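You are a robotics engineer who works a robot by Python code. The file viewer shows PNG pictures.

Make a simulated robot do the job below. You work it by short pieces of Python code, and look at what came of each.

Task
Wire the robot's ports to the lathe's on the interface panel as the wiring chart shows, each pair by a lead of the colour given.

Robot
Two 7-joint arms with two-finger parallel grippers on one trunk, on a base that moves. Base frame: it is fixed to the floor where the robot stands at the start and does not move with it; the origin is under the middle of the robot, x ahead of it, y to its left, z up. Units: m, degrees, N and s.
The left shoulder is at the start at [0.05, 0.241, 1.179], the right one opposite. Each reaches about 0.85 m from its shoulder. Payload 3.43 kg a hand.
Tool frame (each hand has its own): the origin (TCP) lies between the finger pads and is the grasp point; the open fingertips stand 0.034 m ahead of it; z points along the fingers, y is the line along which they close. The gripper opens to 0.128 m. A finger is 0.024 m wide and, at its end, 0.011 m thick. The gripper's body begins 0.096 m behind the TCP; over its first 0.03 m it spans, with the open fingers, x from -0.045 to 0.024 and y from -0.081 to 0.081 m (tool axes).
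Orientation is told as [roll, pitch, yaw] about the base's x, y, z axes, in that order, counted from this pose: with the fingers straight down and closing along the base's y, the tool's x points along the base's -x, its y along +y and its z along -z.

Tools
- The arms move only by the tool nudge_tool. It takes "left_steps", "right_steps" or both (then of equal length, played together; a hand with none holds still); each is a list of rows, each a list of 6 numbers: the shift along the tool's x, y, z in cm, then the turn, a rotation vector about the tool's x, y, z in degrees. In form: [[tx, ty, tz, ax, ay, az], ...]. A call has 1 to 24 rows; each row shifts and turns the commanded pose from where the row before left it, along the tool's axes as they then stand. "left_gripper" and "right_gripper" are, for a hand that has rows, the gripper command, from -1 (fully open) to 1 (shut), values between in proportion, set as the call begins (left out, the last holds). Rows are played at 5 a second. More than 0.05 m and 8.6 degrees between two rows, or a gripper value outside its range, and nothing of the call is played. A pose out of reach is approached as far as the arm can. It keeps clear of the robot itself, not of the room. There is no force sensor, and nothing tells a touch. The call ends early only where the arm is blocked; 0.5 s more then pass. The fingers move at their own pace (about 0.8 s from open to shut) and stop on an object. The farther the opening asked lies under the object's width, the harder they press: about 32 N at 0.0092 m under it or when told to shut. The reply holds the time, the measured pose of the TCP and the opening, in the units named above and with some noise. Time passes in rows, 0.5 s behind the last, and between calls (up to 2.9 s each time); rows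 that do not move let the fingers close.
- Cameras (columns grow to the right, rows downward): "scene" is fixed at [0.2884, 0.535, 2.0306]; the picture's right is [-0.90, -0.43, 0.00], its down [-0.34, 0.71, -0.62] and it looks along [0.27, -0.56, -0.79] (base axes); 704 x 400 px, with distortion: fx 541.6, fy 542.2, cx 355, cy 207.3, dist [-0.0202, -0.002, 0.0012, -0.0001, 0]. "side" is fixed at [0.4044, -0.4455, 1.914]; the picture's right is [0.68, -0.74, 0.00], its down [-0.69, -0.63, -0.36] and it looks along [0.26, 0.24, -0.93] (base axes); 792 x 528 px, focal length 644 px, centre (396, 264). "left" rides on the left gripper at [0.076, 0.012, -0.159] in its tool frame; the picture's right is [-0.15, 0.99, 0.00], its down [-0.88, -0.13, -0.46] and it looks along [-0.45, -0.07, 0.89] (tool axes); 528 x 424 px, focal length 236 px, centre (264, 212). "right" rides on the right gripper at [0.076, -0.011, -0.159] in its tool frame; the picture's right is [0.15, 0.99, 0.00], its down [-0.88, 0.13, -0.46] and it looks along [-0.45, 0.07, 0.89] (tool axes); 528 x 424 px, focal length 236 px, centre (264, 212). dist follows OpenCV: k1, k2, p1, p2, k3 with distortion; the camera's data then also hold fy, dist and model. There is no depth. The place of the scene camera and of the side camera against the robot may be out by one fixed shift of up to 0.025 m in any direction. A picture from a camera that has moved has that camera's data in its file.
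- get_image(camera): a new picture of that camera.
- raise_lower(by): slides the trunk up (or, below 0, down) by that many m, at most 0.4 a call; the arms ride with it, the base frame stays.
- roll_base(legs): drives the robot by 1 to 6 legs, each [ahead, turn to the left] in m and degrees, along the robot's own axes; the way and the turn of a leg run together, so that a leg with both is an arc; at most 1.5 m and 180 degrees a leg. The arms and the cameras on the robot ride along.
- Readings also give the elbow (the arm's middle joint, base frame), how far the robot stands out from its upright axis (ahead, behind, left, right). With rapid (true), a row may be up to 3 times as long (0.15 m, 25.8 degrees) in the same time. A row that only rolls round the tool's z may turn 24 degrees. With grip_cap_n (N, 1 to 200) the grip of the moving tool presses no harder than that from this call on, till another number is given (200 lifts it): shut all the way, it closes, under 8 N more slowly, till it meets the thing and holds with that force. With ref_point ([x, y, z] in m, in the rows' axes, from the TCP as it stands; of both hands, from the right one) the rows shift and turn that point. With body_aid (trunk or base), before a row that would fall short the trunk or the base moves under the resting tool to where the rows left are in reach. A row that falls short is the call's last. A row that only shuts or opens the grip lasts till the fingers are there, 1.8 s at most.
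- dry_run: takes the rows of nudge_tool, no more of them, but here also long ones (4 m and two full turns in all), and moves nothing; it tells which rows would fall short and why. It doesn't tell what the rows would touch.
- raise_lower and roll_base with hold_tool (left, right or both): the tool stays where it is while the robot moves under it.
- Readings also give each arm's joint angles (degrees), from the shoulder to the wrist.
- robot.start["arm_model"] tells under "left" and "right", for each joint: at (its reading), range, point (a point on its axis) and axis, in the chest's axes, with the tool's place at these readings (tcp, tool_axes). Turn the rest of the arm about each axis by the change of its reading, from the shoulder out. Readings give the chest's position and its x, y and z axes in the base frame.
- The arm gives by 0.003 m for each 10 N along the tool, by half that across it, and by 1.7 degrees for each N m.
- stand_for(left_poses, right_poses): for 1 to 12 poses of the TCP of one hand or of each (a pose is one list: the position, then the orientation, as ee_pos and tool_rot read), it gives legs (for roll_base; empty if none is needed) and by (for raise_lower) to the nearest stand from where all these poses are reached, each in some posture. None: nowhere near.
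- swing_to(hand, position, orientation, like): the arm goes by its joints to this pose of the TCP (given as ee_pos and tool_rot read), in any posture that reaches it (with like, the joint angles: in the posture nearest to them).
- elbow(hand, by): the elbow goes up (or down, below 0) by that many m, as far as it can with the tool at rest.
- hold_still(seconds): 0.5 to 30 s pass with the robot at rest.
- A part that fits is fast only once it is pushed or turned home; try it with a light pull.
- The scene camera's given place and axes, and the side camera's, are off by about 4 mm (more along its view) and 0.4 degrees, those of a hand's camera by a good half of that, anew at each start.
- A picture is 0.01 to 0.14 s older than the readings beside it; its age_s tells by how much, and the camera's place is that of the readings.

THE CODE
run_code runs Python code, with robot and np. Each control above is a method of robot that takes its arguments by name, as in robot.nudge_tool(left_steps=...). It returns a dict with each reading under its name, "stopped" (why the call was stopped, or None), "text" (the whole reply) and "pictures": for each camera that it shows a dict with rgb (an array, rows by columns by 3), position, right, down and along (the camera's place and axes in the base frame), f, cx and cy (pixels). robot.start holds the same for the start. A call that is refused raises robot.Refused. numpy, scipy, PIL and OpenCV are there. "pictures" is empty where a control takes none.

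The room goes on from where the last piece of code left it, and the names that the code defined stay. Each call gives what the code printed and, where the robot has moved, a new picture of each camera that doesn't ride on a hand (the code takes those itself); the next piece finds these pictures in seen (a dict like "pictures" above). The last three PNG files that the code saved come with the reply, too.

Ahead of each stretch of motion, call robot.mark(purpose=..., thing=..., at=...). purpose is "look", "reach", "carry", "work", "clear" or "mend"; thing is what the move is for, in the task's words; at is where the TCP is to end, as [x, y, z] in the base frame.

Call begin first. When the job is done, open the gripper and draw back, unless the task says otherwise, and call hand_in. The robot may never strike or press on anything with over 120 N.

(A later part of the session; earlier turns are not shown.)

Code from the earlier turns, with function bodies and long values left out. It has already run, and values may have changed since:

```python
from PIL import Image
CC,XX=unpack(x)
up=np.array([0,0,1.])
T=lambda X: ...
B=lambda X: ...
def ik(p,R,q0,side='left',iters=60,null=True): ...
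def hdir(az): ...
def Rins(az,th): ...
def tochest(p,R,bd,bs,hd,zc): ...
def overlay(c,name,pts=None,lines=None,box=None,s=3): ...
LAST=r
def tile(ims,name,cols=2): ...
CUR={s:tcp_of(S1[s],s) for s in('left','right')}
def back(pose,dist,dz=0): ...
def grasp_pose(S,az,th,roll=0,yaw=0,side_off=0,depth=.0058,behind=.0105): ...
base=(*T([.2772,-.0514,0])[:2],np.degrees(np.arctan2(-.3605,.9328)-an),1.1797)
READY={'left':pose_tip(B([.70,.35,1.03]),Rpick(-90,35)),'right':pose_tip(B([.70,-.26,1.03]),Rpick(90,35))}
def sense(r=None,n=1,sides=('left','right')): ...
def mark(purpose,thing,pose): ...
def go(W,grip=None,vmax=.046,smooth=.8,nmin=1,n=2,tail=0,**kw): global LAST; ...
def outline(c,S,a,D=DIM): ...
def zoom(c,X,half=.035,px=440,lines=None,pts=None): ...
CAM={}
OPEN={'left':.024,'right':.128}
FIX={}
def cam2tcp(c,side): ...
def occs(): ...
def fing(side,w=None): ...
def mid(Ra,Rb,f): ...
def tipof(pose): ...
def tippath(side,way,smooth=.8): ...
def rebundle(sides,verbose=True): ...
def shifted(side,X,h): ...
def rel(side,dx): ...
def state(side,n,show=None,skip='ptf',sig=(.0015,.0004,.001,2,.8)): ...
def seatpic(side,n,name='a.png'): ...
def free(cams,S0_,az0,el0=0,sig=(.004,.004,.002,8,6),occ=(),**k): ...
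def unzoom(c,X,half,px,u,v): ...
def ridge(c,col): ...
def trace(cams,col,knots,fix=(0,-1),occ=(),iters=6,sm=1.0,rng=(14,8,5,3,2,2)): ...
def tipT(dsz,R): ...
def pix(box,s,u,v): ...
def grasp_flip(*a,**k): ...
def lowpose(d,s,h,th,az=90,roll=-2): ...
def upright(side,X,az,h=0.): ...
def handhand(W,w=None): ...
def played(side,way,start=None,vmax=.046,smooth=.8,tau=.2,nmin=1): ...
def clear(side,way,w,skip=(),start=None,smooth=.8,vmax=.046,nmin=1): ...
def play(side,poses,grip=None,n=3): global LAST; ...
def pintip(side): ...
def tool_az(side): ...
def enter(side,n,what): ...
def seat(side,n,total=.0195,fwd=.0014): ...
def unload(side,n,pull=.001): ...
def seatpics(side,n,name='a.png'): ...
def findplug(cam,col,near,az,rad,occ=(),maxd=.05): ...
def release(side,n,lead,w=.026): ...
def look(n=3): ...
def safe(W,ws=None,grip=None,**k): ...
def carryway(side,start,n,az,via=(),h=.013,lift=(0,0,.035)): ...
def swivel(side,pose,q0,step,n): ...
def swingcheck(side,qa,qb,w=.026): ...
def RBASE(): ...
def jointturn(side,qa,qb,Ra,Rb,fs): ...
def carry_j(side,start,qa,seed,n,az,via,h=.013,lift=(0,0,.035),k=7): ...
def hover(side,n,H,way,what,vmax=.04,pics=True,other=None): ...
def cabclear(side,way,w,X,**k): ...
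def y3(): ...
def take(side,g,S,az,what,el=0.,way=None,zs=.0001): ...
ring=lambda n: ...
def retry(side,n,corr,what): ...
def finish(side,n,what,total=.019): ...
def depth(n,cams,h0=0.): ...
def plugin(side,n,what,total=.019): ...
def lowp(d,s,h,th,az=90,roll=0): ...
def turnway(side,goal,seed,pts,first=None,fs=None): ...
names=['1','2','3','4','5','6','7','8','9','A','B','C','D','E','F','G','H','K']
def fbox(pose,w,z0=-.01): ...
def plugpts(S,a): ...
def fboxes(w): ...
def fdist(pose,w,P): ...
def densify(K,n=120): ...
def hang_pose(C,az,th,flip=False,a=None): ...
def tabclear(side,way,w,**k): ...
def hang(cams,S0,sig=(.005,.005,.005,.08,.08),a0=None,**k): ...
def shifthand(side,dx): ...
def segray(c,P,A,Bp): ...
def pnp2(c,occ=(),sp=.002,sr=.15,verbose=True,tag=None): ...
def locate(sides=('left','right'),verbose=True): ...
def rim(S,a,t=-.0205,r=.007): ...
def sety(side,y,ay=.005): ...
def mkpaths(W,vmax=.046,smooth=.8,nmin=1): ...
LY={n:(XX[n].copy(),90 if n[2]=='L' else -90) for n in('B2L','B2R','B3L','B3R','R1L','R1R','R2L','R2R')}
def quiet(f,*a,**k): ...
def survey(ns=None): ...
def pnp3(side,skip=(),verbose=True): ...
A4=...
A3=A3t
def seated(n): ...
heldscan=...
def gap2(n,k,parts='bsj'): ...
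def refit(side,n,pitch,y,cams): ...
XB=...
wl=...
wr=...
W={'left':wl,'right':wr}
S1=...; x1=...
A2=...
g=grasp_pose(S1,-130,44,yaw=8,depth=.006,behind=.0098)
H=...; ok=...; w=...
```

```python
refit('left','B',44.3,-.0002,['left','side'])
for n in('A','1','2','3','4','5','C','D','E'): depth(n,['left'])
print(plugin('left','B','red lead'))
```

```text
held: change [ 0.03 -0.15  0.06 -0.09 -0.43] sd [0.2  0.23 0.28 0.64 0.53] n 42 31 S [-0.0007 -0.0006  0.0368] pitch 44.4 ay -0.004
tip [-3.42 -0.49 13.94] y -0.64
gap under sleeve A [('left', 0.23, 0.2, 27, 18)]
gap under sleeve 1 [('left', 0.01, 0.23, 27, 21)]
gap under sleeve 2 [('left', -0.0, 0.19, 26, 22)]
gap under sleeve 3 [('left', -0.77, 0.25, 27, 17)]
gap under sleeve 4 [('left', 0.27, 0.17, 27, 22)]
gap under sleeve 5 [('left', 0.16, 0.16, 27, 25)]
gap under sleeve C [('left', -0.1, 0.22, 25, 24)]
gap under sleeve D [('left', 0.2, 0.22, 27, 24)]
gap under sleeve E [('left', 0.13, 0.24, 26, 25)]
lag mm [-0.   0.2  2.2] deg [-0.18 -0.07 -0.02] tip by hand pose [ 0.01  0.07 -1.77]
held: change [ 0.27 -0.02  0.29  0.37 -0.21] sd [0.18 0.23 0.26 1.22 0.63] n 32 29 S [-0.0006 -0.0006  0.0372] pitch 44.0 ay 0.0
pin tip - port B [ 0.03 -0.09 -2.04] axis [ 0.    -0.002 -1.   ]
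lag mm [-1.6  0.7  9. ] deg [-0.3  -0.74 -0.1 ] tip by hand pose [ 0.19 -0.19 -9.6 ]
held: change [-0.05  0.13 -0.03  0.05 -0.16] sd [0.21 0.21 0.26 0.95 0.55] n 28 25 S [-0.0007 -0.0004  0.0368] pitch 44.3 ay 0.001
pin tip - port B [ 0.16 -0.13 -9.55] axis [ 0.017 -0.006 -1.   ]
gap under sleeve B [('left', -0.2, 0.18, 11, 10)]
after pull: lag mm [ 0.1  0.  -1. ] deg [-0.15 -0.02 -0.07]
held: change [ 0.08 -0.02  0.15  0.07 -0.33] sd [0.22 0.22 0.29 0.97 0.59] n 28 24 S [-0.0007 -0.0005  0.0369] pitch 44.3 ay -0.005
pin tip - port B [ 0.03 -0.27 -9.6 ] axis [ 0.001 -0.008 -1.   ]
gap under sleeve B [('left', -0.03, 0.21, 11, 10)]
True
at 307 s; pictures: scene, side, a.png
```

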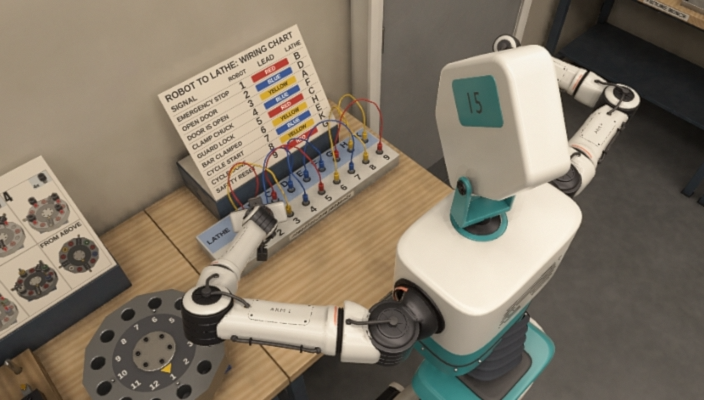

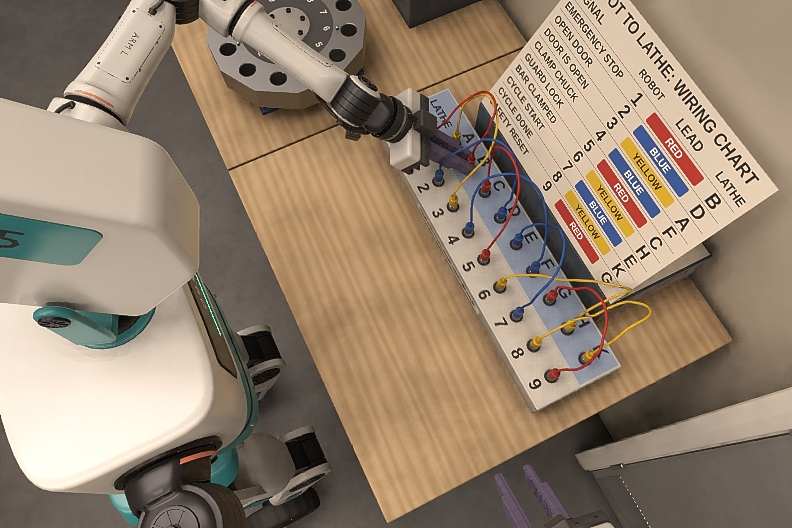

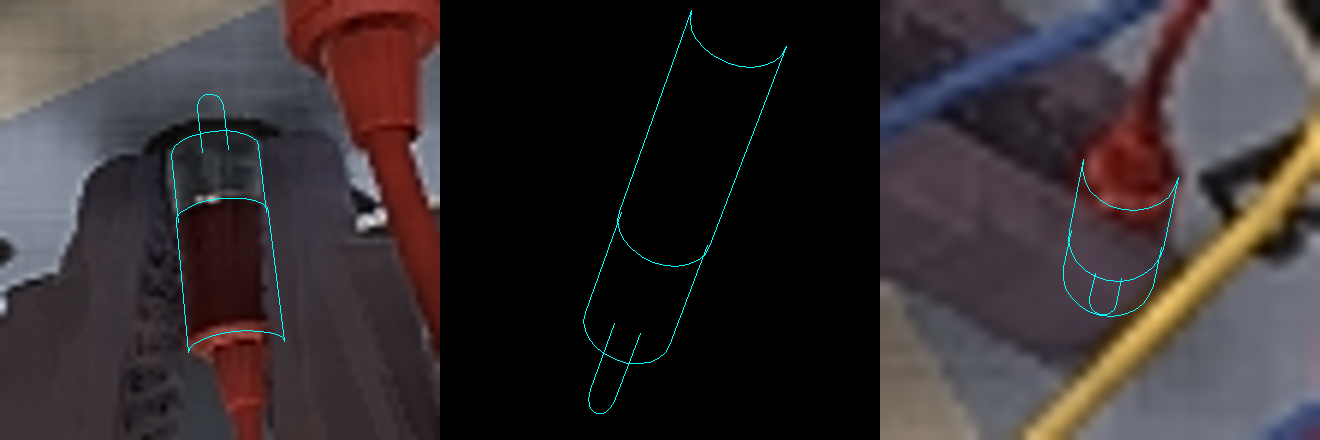

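```python
release('left','B','R2',w=.0225); depth('B',['left']); depth('A',['left'])
f1=back(CUR['left'],.085,.006); f2=(back(CUR['left'],.112,0)[0]-hdir(-27)*.016,CUR['left'][1])
w=[f1,f2]; ok=safe({'left':w},skip=('2','B'),vmax=.035)
Pd,RR,tt=played('left',w,vmax=.035); print([round(min(fdist((Pd[i],RR[i].as_matrix()),.0225,seated(n)) for i in range(0,len(Pd),3))*1e3,1) for n in('1','2')])
if ok:
    mark('clear','red lead',f2); r=go({'left':w},vmax=.035,n=6); locate(); look(8)
    for n in names: depth(n,['left','right'])
    overlay(CAM['left'],'a.png',None,None,(20,10,508,290),2.6)
```

```text
t 308.1 open 0.0225 None
gap under sleeve B [('left', 0.03, 0.16, 27, 23)]
gap under sleeve A [('left', 0.31, 0.16, 26, 21)]
clear mm {'panel': (4.8, 0.0, 'finger'), 'plugA': (17.1, 0.0, 'finger'), 'plug1': (16.5, 3.8, 'finger')}
hand to hand 459
rows 5 every row is in reach
[np.float64(19.5), np.float64(4.4)]
left rows 5 t 309.7 err mm [ 1.  -2.3  0.6] deg [ 0.06 -0.01  0.06] open 0.0227 q [ 112.   64. -118.  124. -120.   42. -131.]
["left joints allow a turn about the tool's z of: [50.0, -320.0]"]
pnp2 12345ABCDE shift [-1.54  0.3  -0.23] [-0.01 -0.05 -0.02] sd [0.41 0.22 0.46] rbias px 0.12 half height mm -0.01 rms px 0.14 178 / 182
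pnp2 56789EFGHK shift [ 0.1   0.05 -0.09] [ 0.06  0.   -0.07] sd [0.47 0.44 0.62] rbias px -0.17 half height mm 0.37 rms px 0.1 204 / 210
gap under sleeve 1 [('left', 0.19, 0.24, 27, 24)]
gap under sleeve 2 [('left', 0.32, 0.26, 27, 26)]
gap under sleeve 3 [('left', -0.18, 0.28, 27, 24)]
gap under sleeve 4 [('left', 0.65, 0.23, 27, 27)]
gap under sleeve 5 [('left', 0.25, 0.24, 27, 27), ('right', 0.46, 0.23, 27, 20)]
gap under sleeve 6 [('left', 0.56, 0.27, 27, 27), ('right', 0.99, 0.37, 27, 17)]
gap under sleeve 7 [('left', 0.0, 0.26, 27, 27), ('right', 0.97, 0.31, 27, 24)]
gap under sleeve 8 [('left', 0.1, 0.27, 27, 26), ('right', 1.36, 0.39, 27, 22)]
gap under sleeve 9 [('left', 0.0, 0.3, 27, 26), ('right', 0.22, 0.41, 26, 18)]
gap under sleeve A [('left', 0.43, 0.32, 27, 25)]
gap under sleeve B [('left', 0.02, 0.26, 26, 24)]
gap under sleeve C [('left', 0.72, 0.25, 21, 18)]
gap under sleeve D [('left', 0.03, 0.32, 26, 20)]
gap under sleeve E [('left', 0.01, 0.25, 27, 26), ('right', 0.07, 0.27, 21, 19)]
gap under sleeve F [('left', 0.29, 0.29, 27, 27), ('right', 0.51, 0.46, 26, 22)]
gap under sleeve G [('left', -0.75, 0.42, 27, 21), ('right', 0.81, 0.26, 24, 18)]
gap under sleeve H [('left', 0.01, 0.35, 26, 25), ('right', 1.04, 0.29, 27, 22)]
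gap under sleeve K [('left', 0.83, 0.38, 25, 25), ('right', 1.39, 0.31, 27, 21)]
at 310 s; pictures: scene, side, a.png
```

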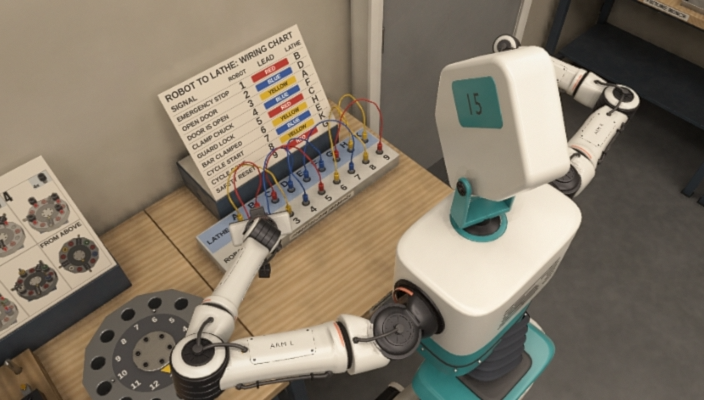

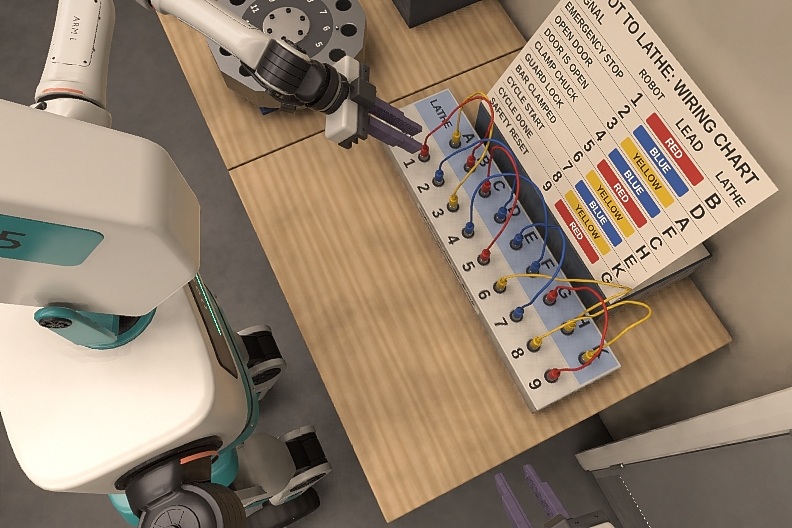

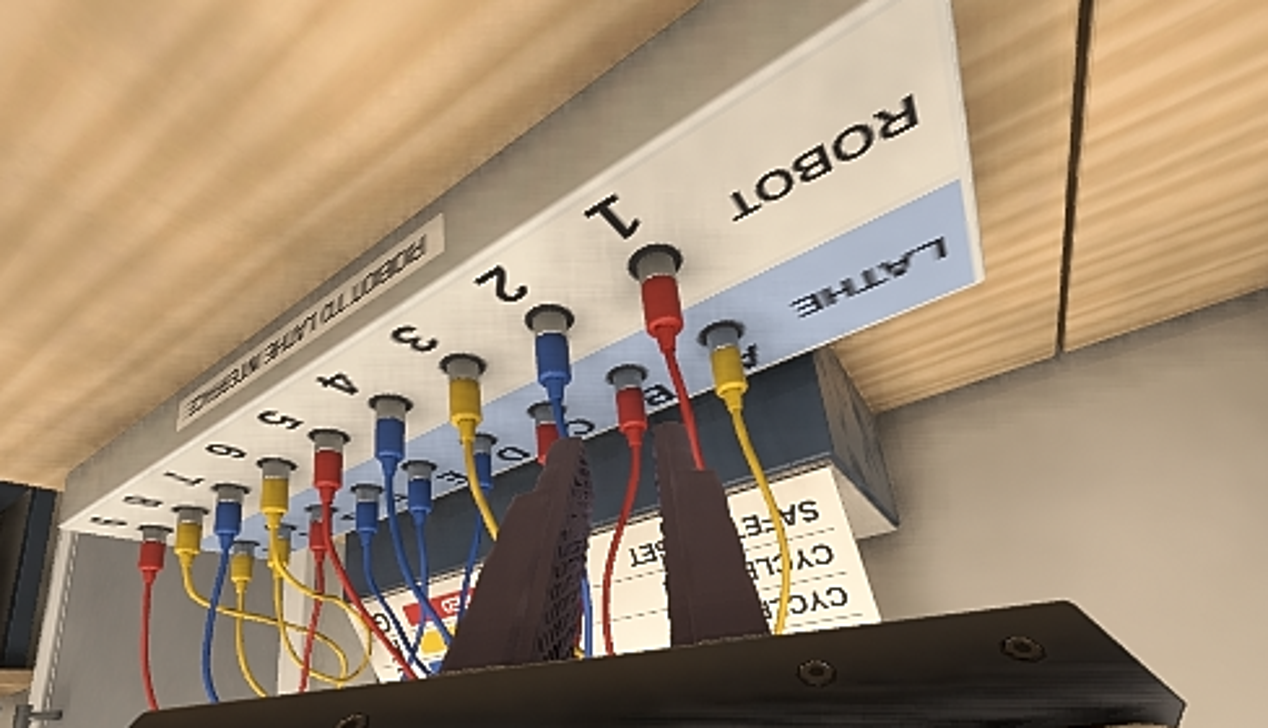

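```python
fin=None
for az,th,pt in((-50,48,(.715,.36,1.02)),(-45,52,(.73,.36,1.02)),(-40,55,(.74,.36,1.02))):
    p_=tipT(pt,Rins(az,th)); w=[(CUR['left'][0]-hdir(-27)*.03+up*.01,CUR['left'][1]),p_]
    if safe({'left':w},ws={'left':.07}): fin=p_; break
if fin:
    mark('clear','red lead',fin); r=go({'left':w},grip={'left':.07},n=4); OPEN['left']=r['left_opening']
    robot.hold_still(seconds=1.0); sense(None,6); locate(); look(8)
    overlay(CAM['side'],'a.png',None,None,(360,0,790,440),3); overlay(CAM['scene'],'b.png',None,None,(150,10,420,290),4.4); overlay(CAM['right'],'c.png',None,None,None,2.2)
    print([(n,round(min(abs(v[1]) for v in quiet(depth,n,['left','right']) if v[3]>15),1)) for n in names if any(v[3]>15 for v in quiet(depth,n,['left','right']))])
```

```text
clear mm {}
hand to hand 495
rows 5 left hand would fall short: row 3, 4, 5 (row 3: joint 7 at its end (1 is at the shoulder); short by 0.02 m and 3.0 degrees; another posture of the arm reaches the last pose; with body_aid the robot looks for a place from which the rows are in reach)
clear mm {}
hand to hand 495
rows 5 left hand would fall short: row 3, 4, 5 (row 3: joint 7 at its end (1 is at the shoulder); short by 0.007 m and 1.0 degrees; another posture of the arm reaches the last pose; with body_aid the robot looks for a place from which the rows are in reach)
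clear mm {}
hand to hand 495
rows 5 left hand would fall short: row 4, 5 (row 4: joint 7 at its end (1 is at the shoulder); short by 0.029 m and 4.0 degrees; another posture of the arm reaches the last pose; with body_aid the robot looks for a place from which the rows are in reach)
at 310 s; pictures: scene, side
```

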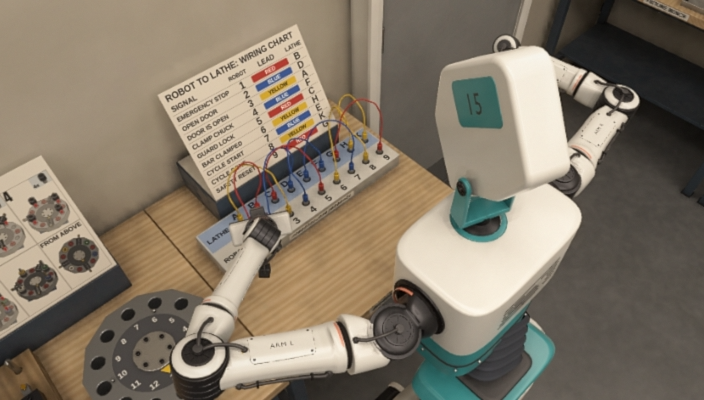

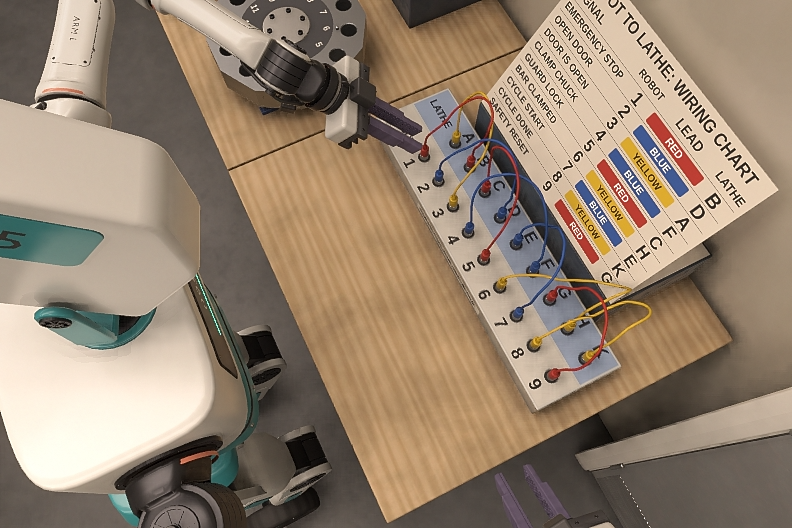

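```python
w=turnway('left',READY['left'],np.array([100,80,-95,100,-54,82,-71.]),[(.77,.275,.995),(.72,.335,1.0)],fs=[.12,.55])
ok=safe({'left':w},ws={'left':.06})
A1=densify(np.array([T(XX['1'])+[0,0,.05],[.848,.255,.98],[.87,.255,1.03],[.905,.235,1.06],[.92,.205,1.02],T(XX['B'])+[0,0,.05]])); cabclear('left',w,.06,A1)
if ok:
    mark('clear','red lead',READY['left']); r=go({'left':w},grip={'left':.06},n=6); OPEN['left']=r['left_opening']; locate(); look(8)
    overlay(CAM['side'],'a.png',None,None,(360,0,790,440),3); overlay(CAM['scene'],'b.png',None,None,(150,10,420,290),4.4); overlay(CAM['left'],'c.png',None,None,None,2.2)
    print([(n,[(v[0][0],v[1]) for v in quiet(depth,n,['left','right']) if v[3]>15]) for n in names])
```

```text
left target joints [100.  86. -95. 100. -53.  80. -69.] 0.0
clear mm {}
hand to hand 495
rows 19 every row is in reach
cable clear [ 12  39  65  79  83  86  89  92  97 103 110 118 125 131 137 143 151 159 168 177]
left rows 19 t 313.8 err mm [ 0.3  1.7 -0.3] deg [0.   0.13 0.06] open 0.0594 q [ 114.   86. -111.   99.  -52.   79.  -70.]
["left joints allow a turn about the tool's z of: [100.0, -240.0]"]
pnp2 1234ABCD shift [ 1.67 -0.89  0.35] [-0.03 -0.04 -0.1 ] sd [0.65 0.41 0.75] rbias px 0.05 half height mm 0.17 rms px 0.17 167 / 168
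pnp2 56789EFGHK shift [ 0.06  0.04 -0.07] [ 0.07  0.01 -0.06] sd [0.47 0.44 0.61] rbias px -0.17 half height mm 0.37 rms px 0.1 205 / 210
[('1', [('l', 0.45)]), ('2', [('l', 0.1)]), ('3', [('l', -0.42)]), ('4', [('l', 0.21)]), ('5', [('r', 0.66)]), ('6', [('r', 0.5)]), ('7', [('r', 0.93)]), ('8', [('r', 1.23)]), ('9', [('r', 0.77)]), ('A', [('l', 0.74)]), ('B', [('l', 0.09)]), ('C', [('l', 0.48)]), ('D', [('l', 0.42)]), ('E', [('r', 0.28)]), ('F', [('r', 0.75)]), ('G', [('r', 1.04)]), ('H', [('r', 0.62)]), ('K', [('r', 1.04)])]
at 314 s; pictures: scene, side, a.png, b.png, c.png
```

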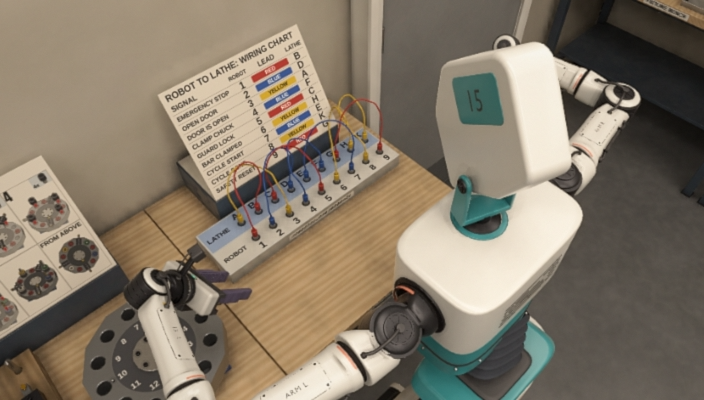

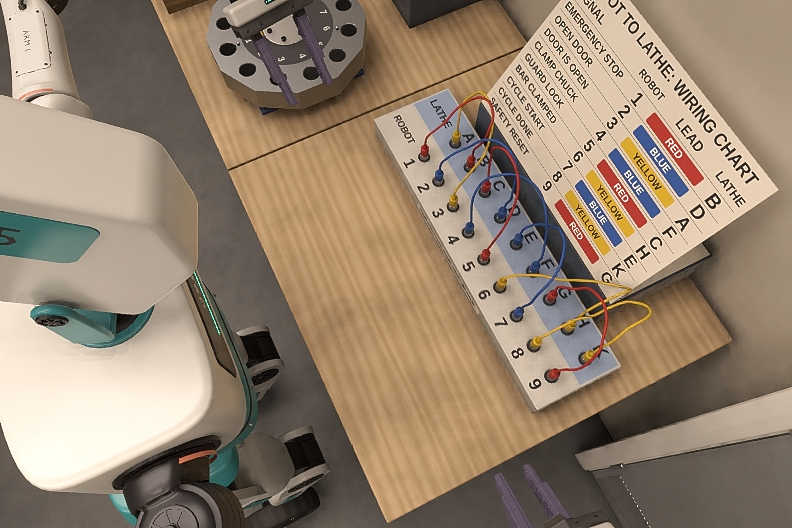

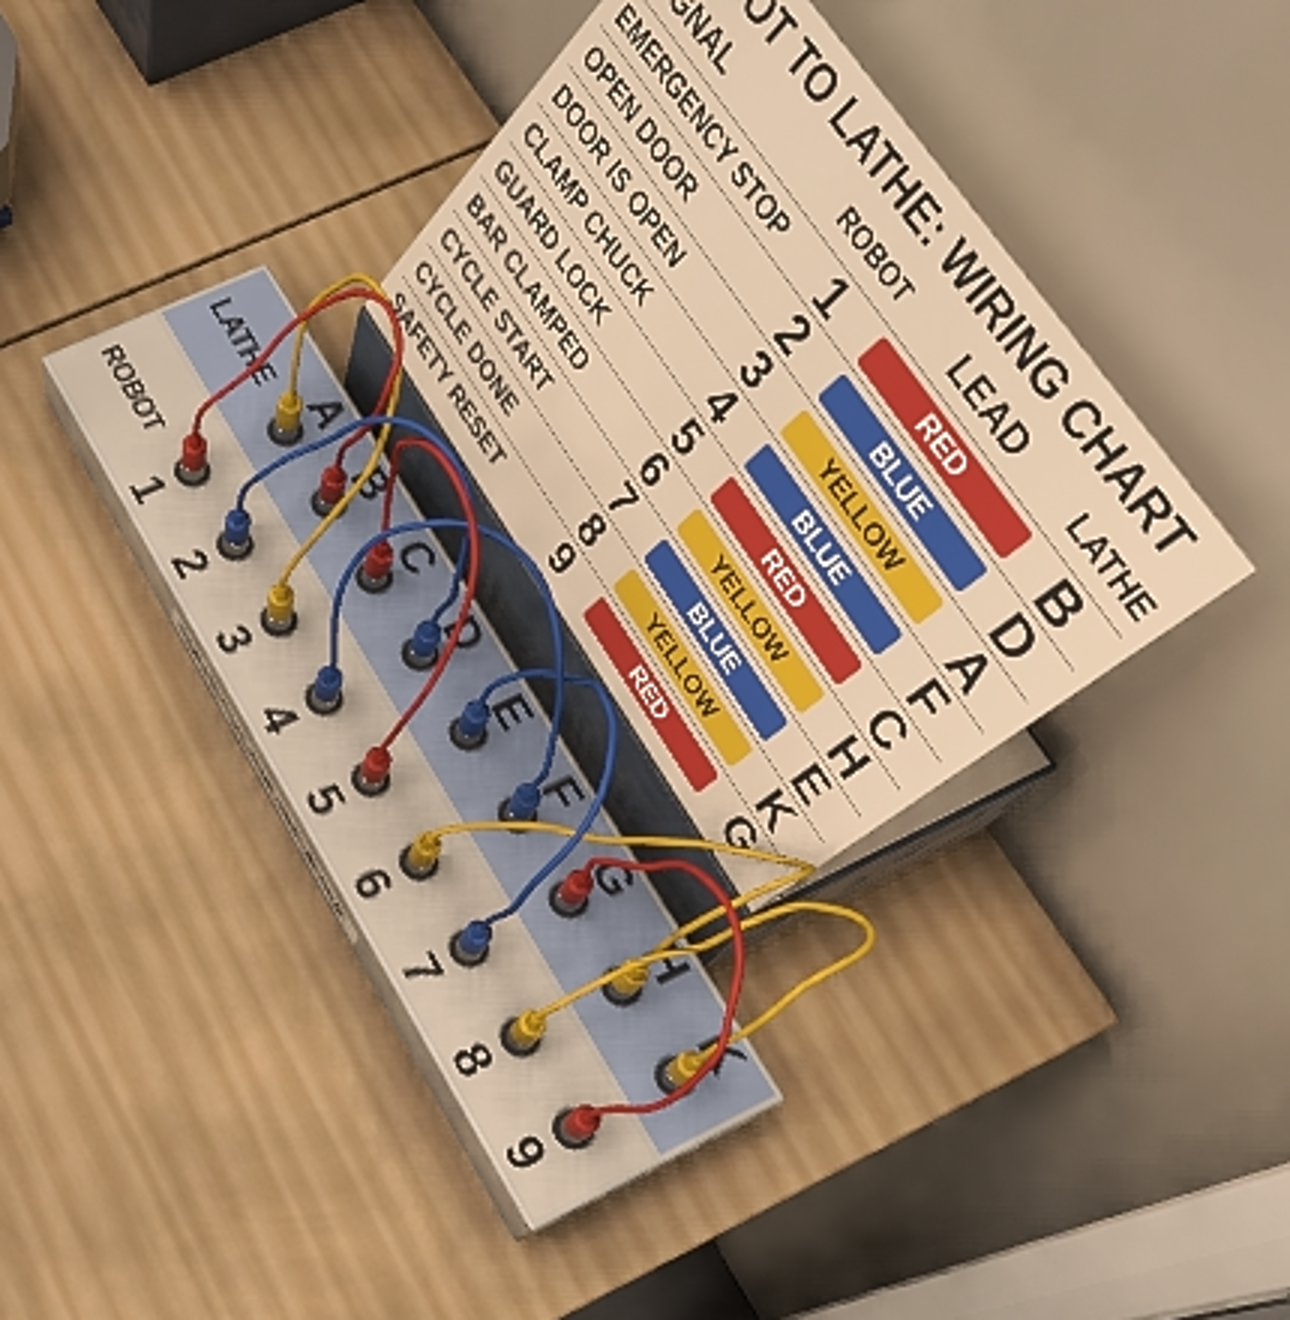

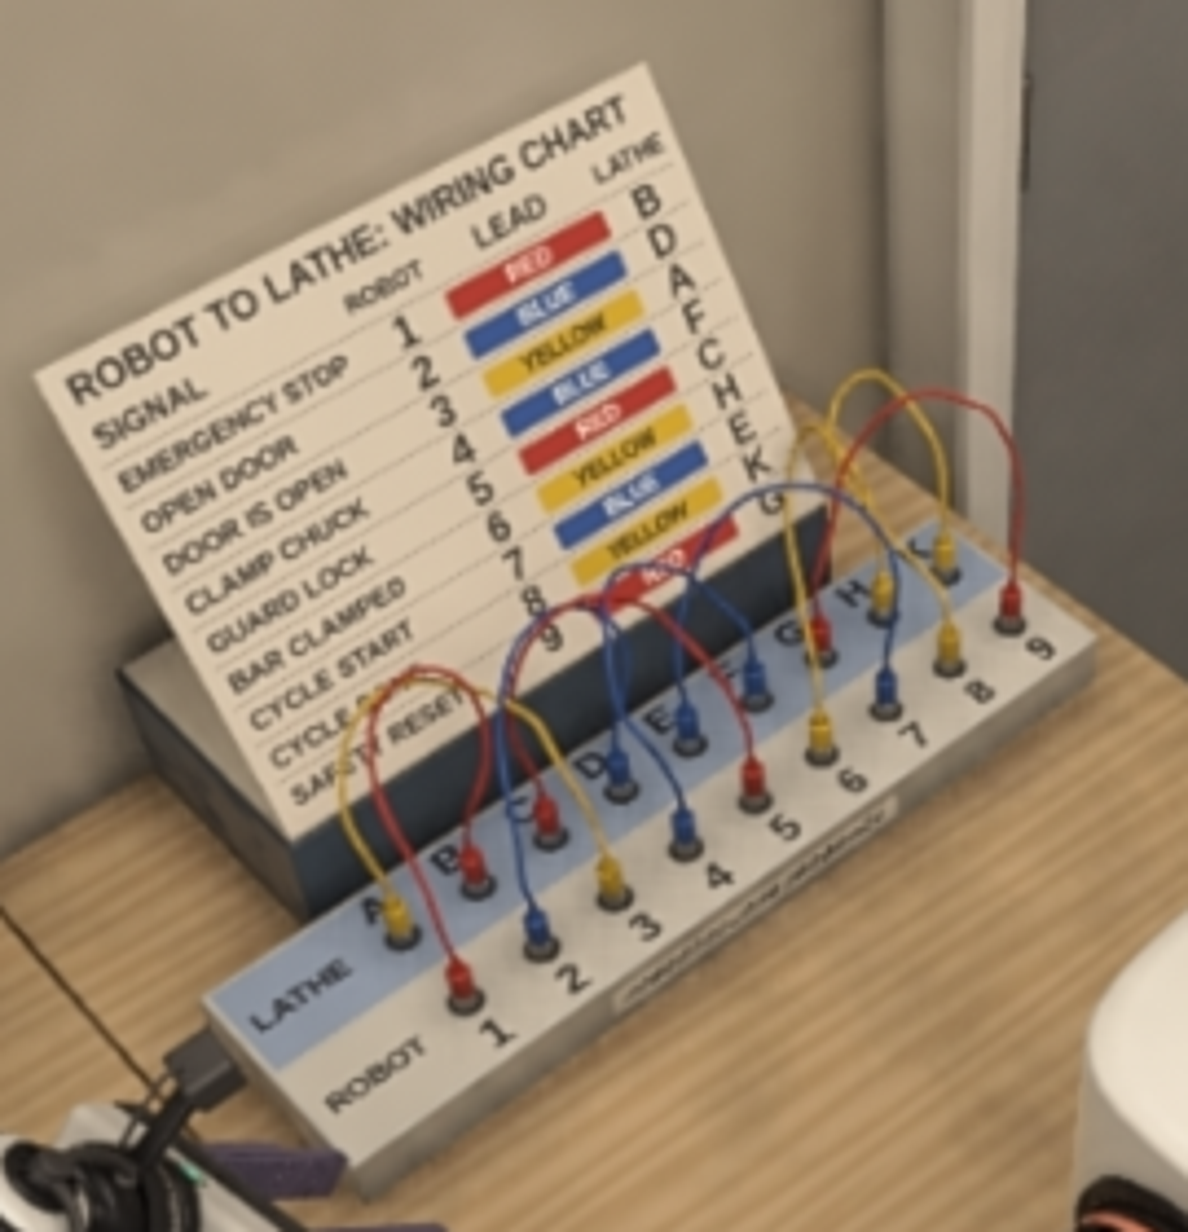

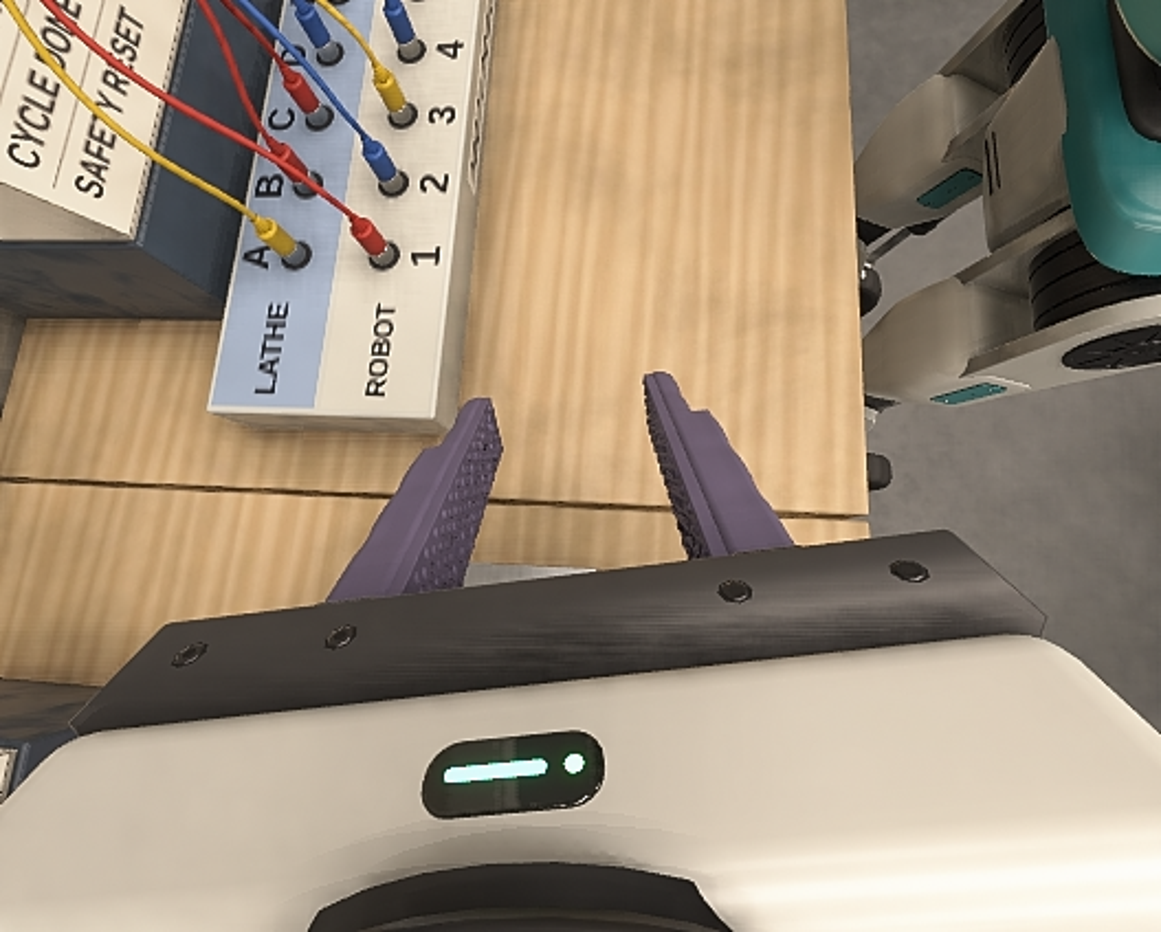

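```python
P0=robot.start['pictures']; print(list(P0))
tile([Image.fromarray(P0['scene']['rgb']),Image.fromarray(CAM['scene']['rgb'])],'a.png',2)
tile([Image.fromarray(P0['side']['rgb']),Image.fromarray(CAM['side']['rgb'])],'b.png',2); print(FIX)
```

```text
['scene', 'right', 'left', 'side']
{'6': 'Y1', 'H': 'Y1', '3': 'Y2', 'A': 'Y2', '8': 'Y3', 'K': 'Y3', 'G': 'R3', '9': 'R3', 'E': 'B1', '7': 'B1', 'F': 'B2', '4': 'B2', '2': 'B3', 'D': 'B3', '5': 'R1', 'C': 'R1', '1': 'R2', 'B': 'R2'}
at 314 s; pictures: a.png, b.png
```

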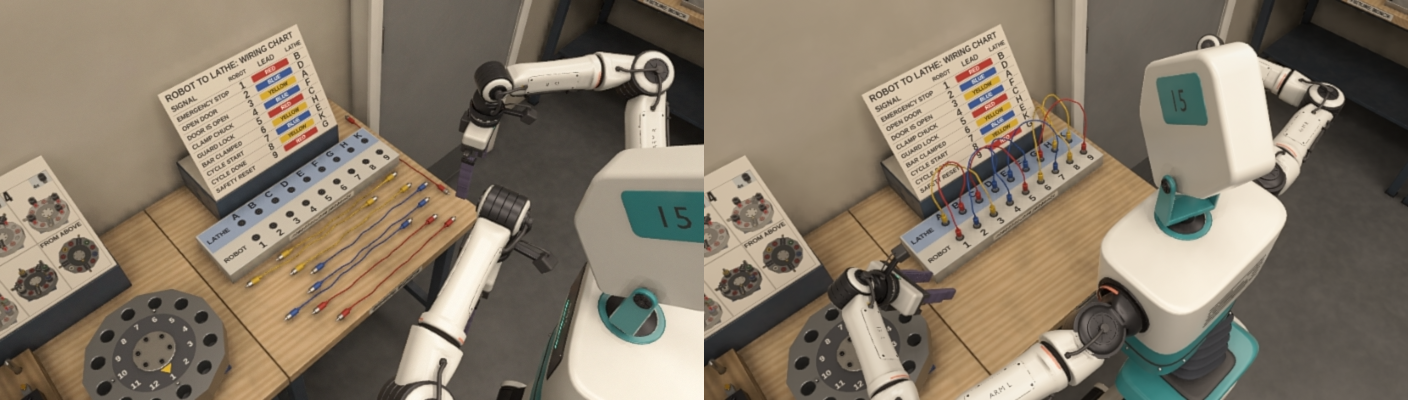

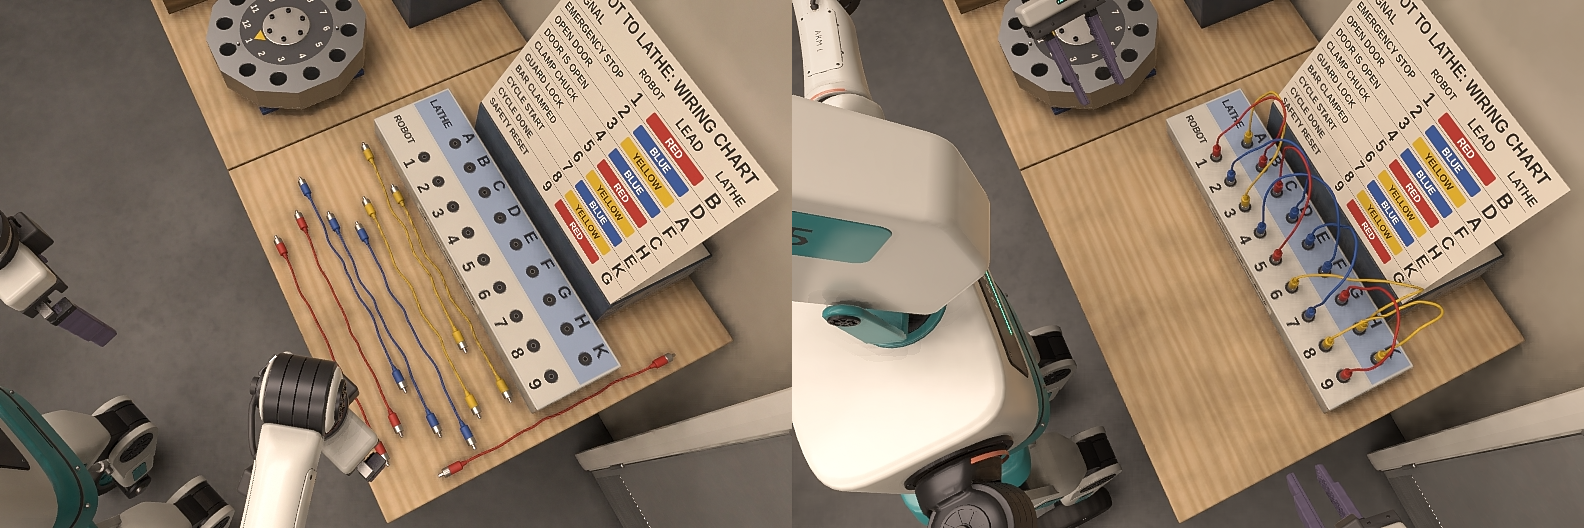

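Request:
hand_in()

```text
Handed in.
```

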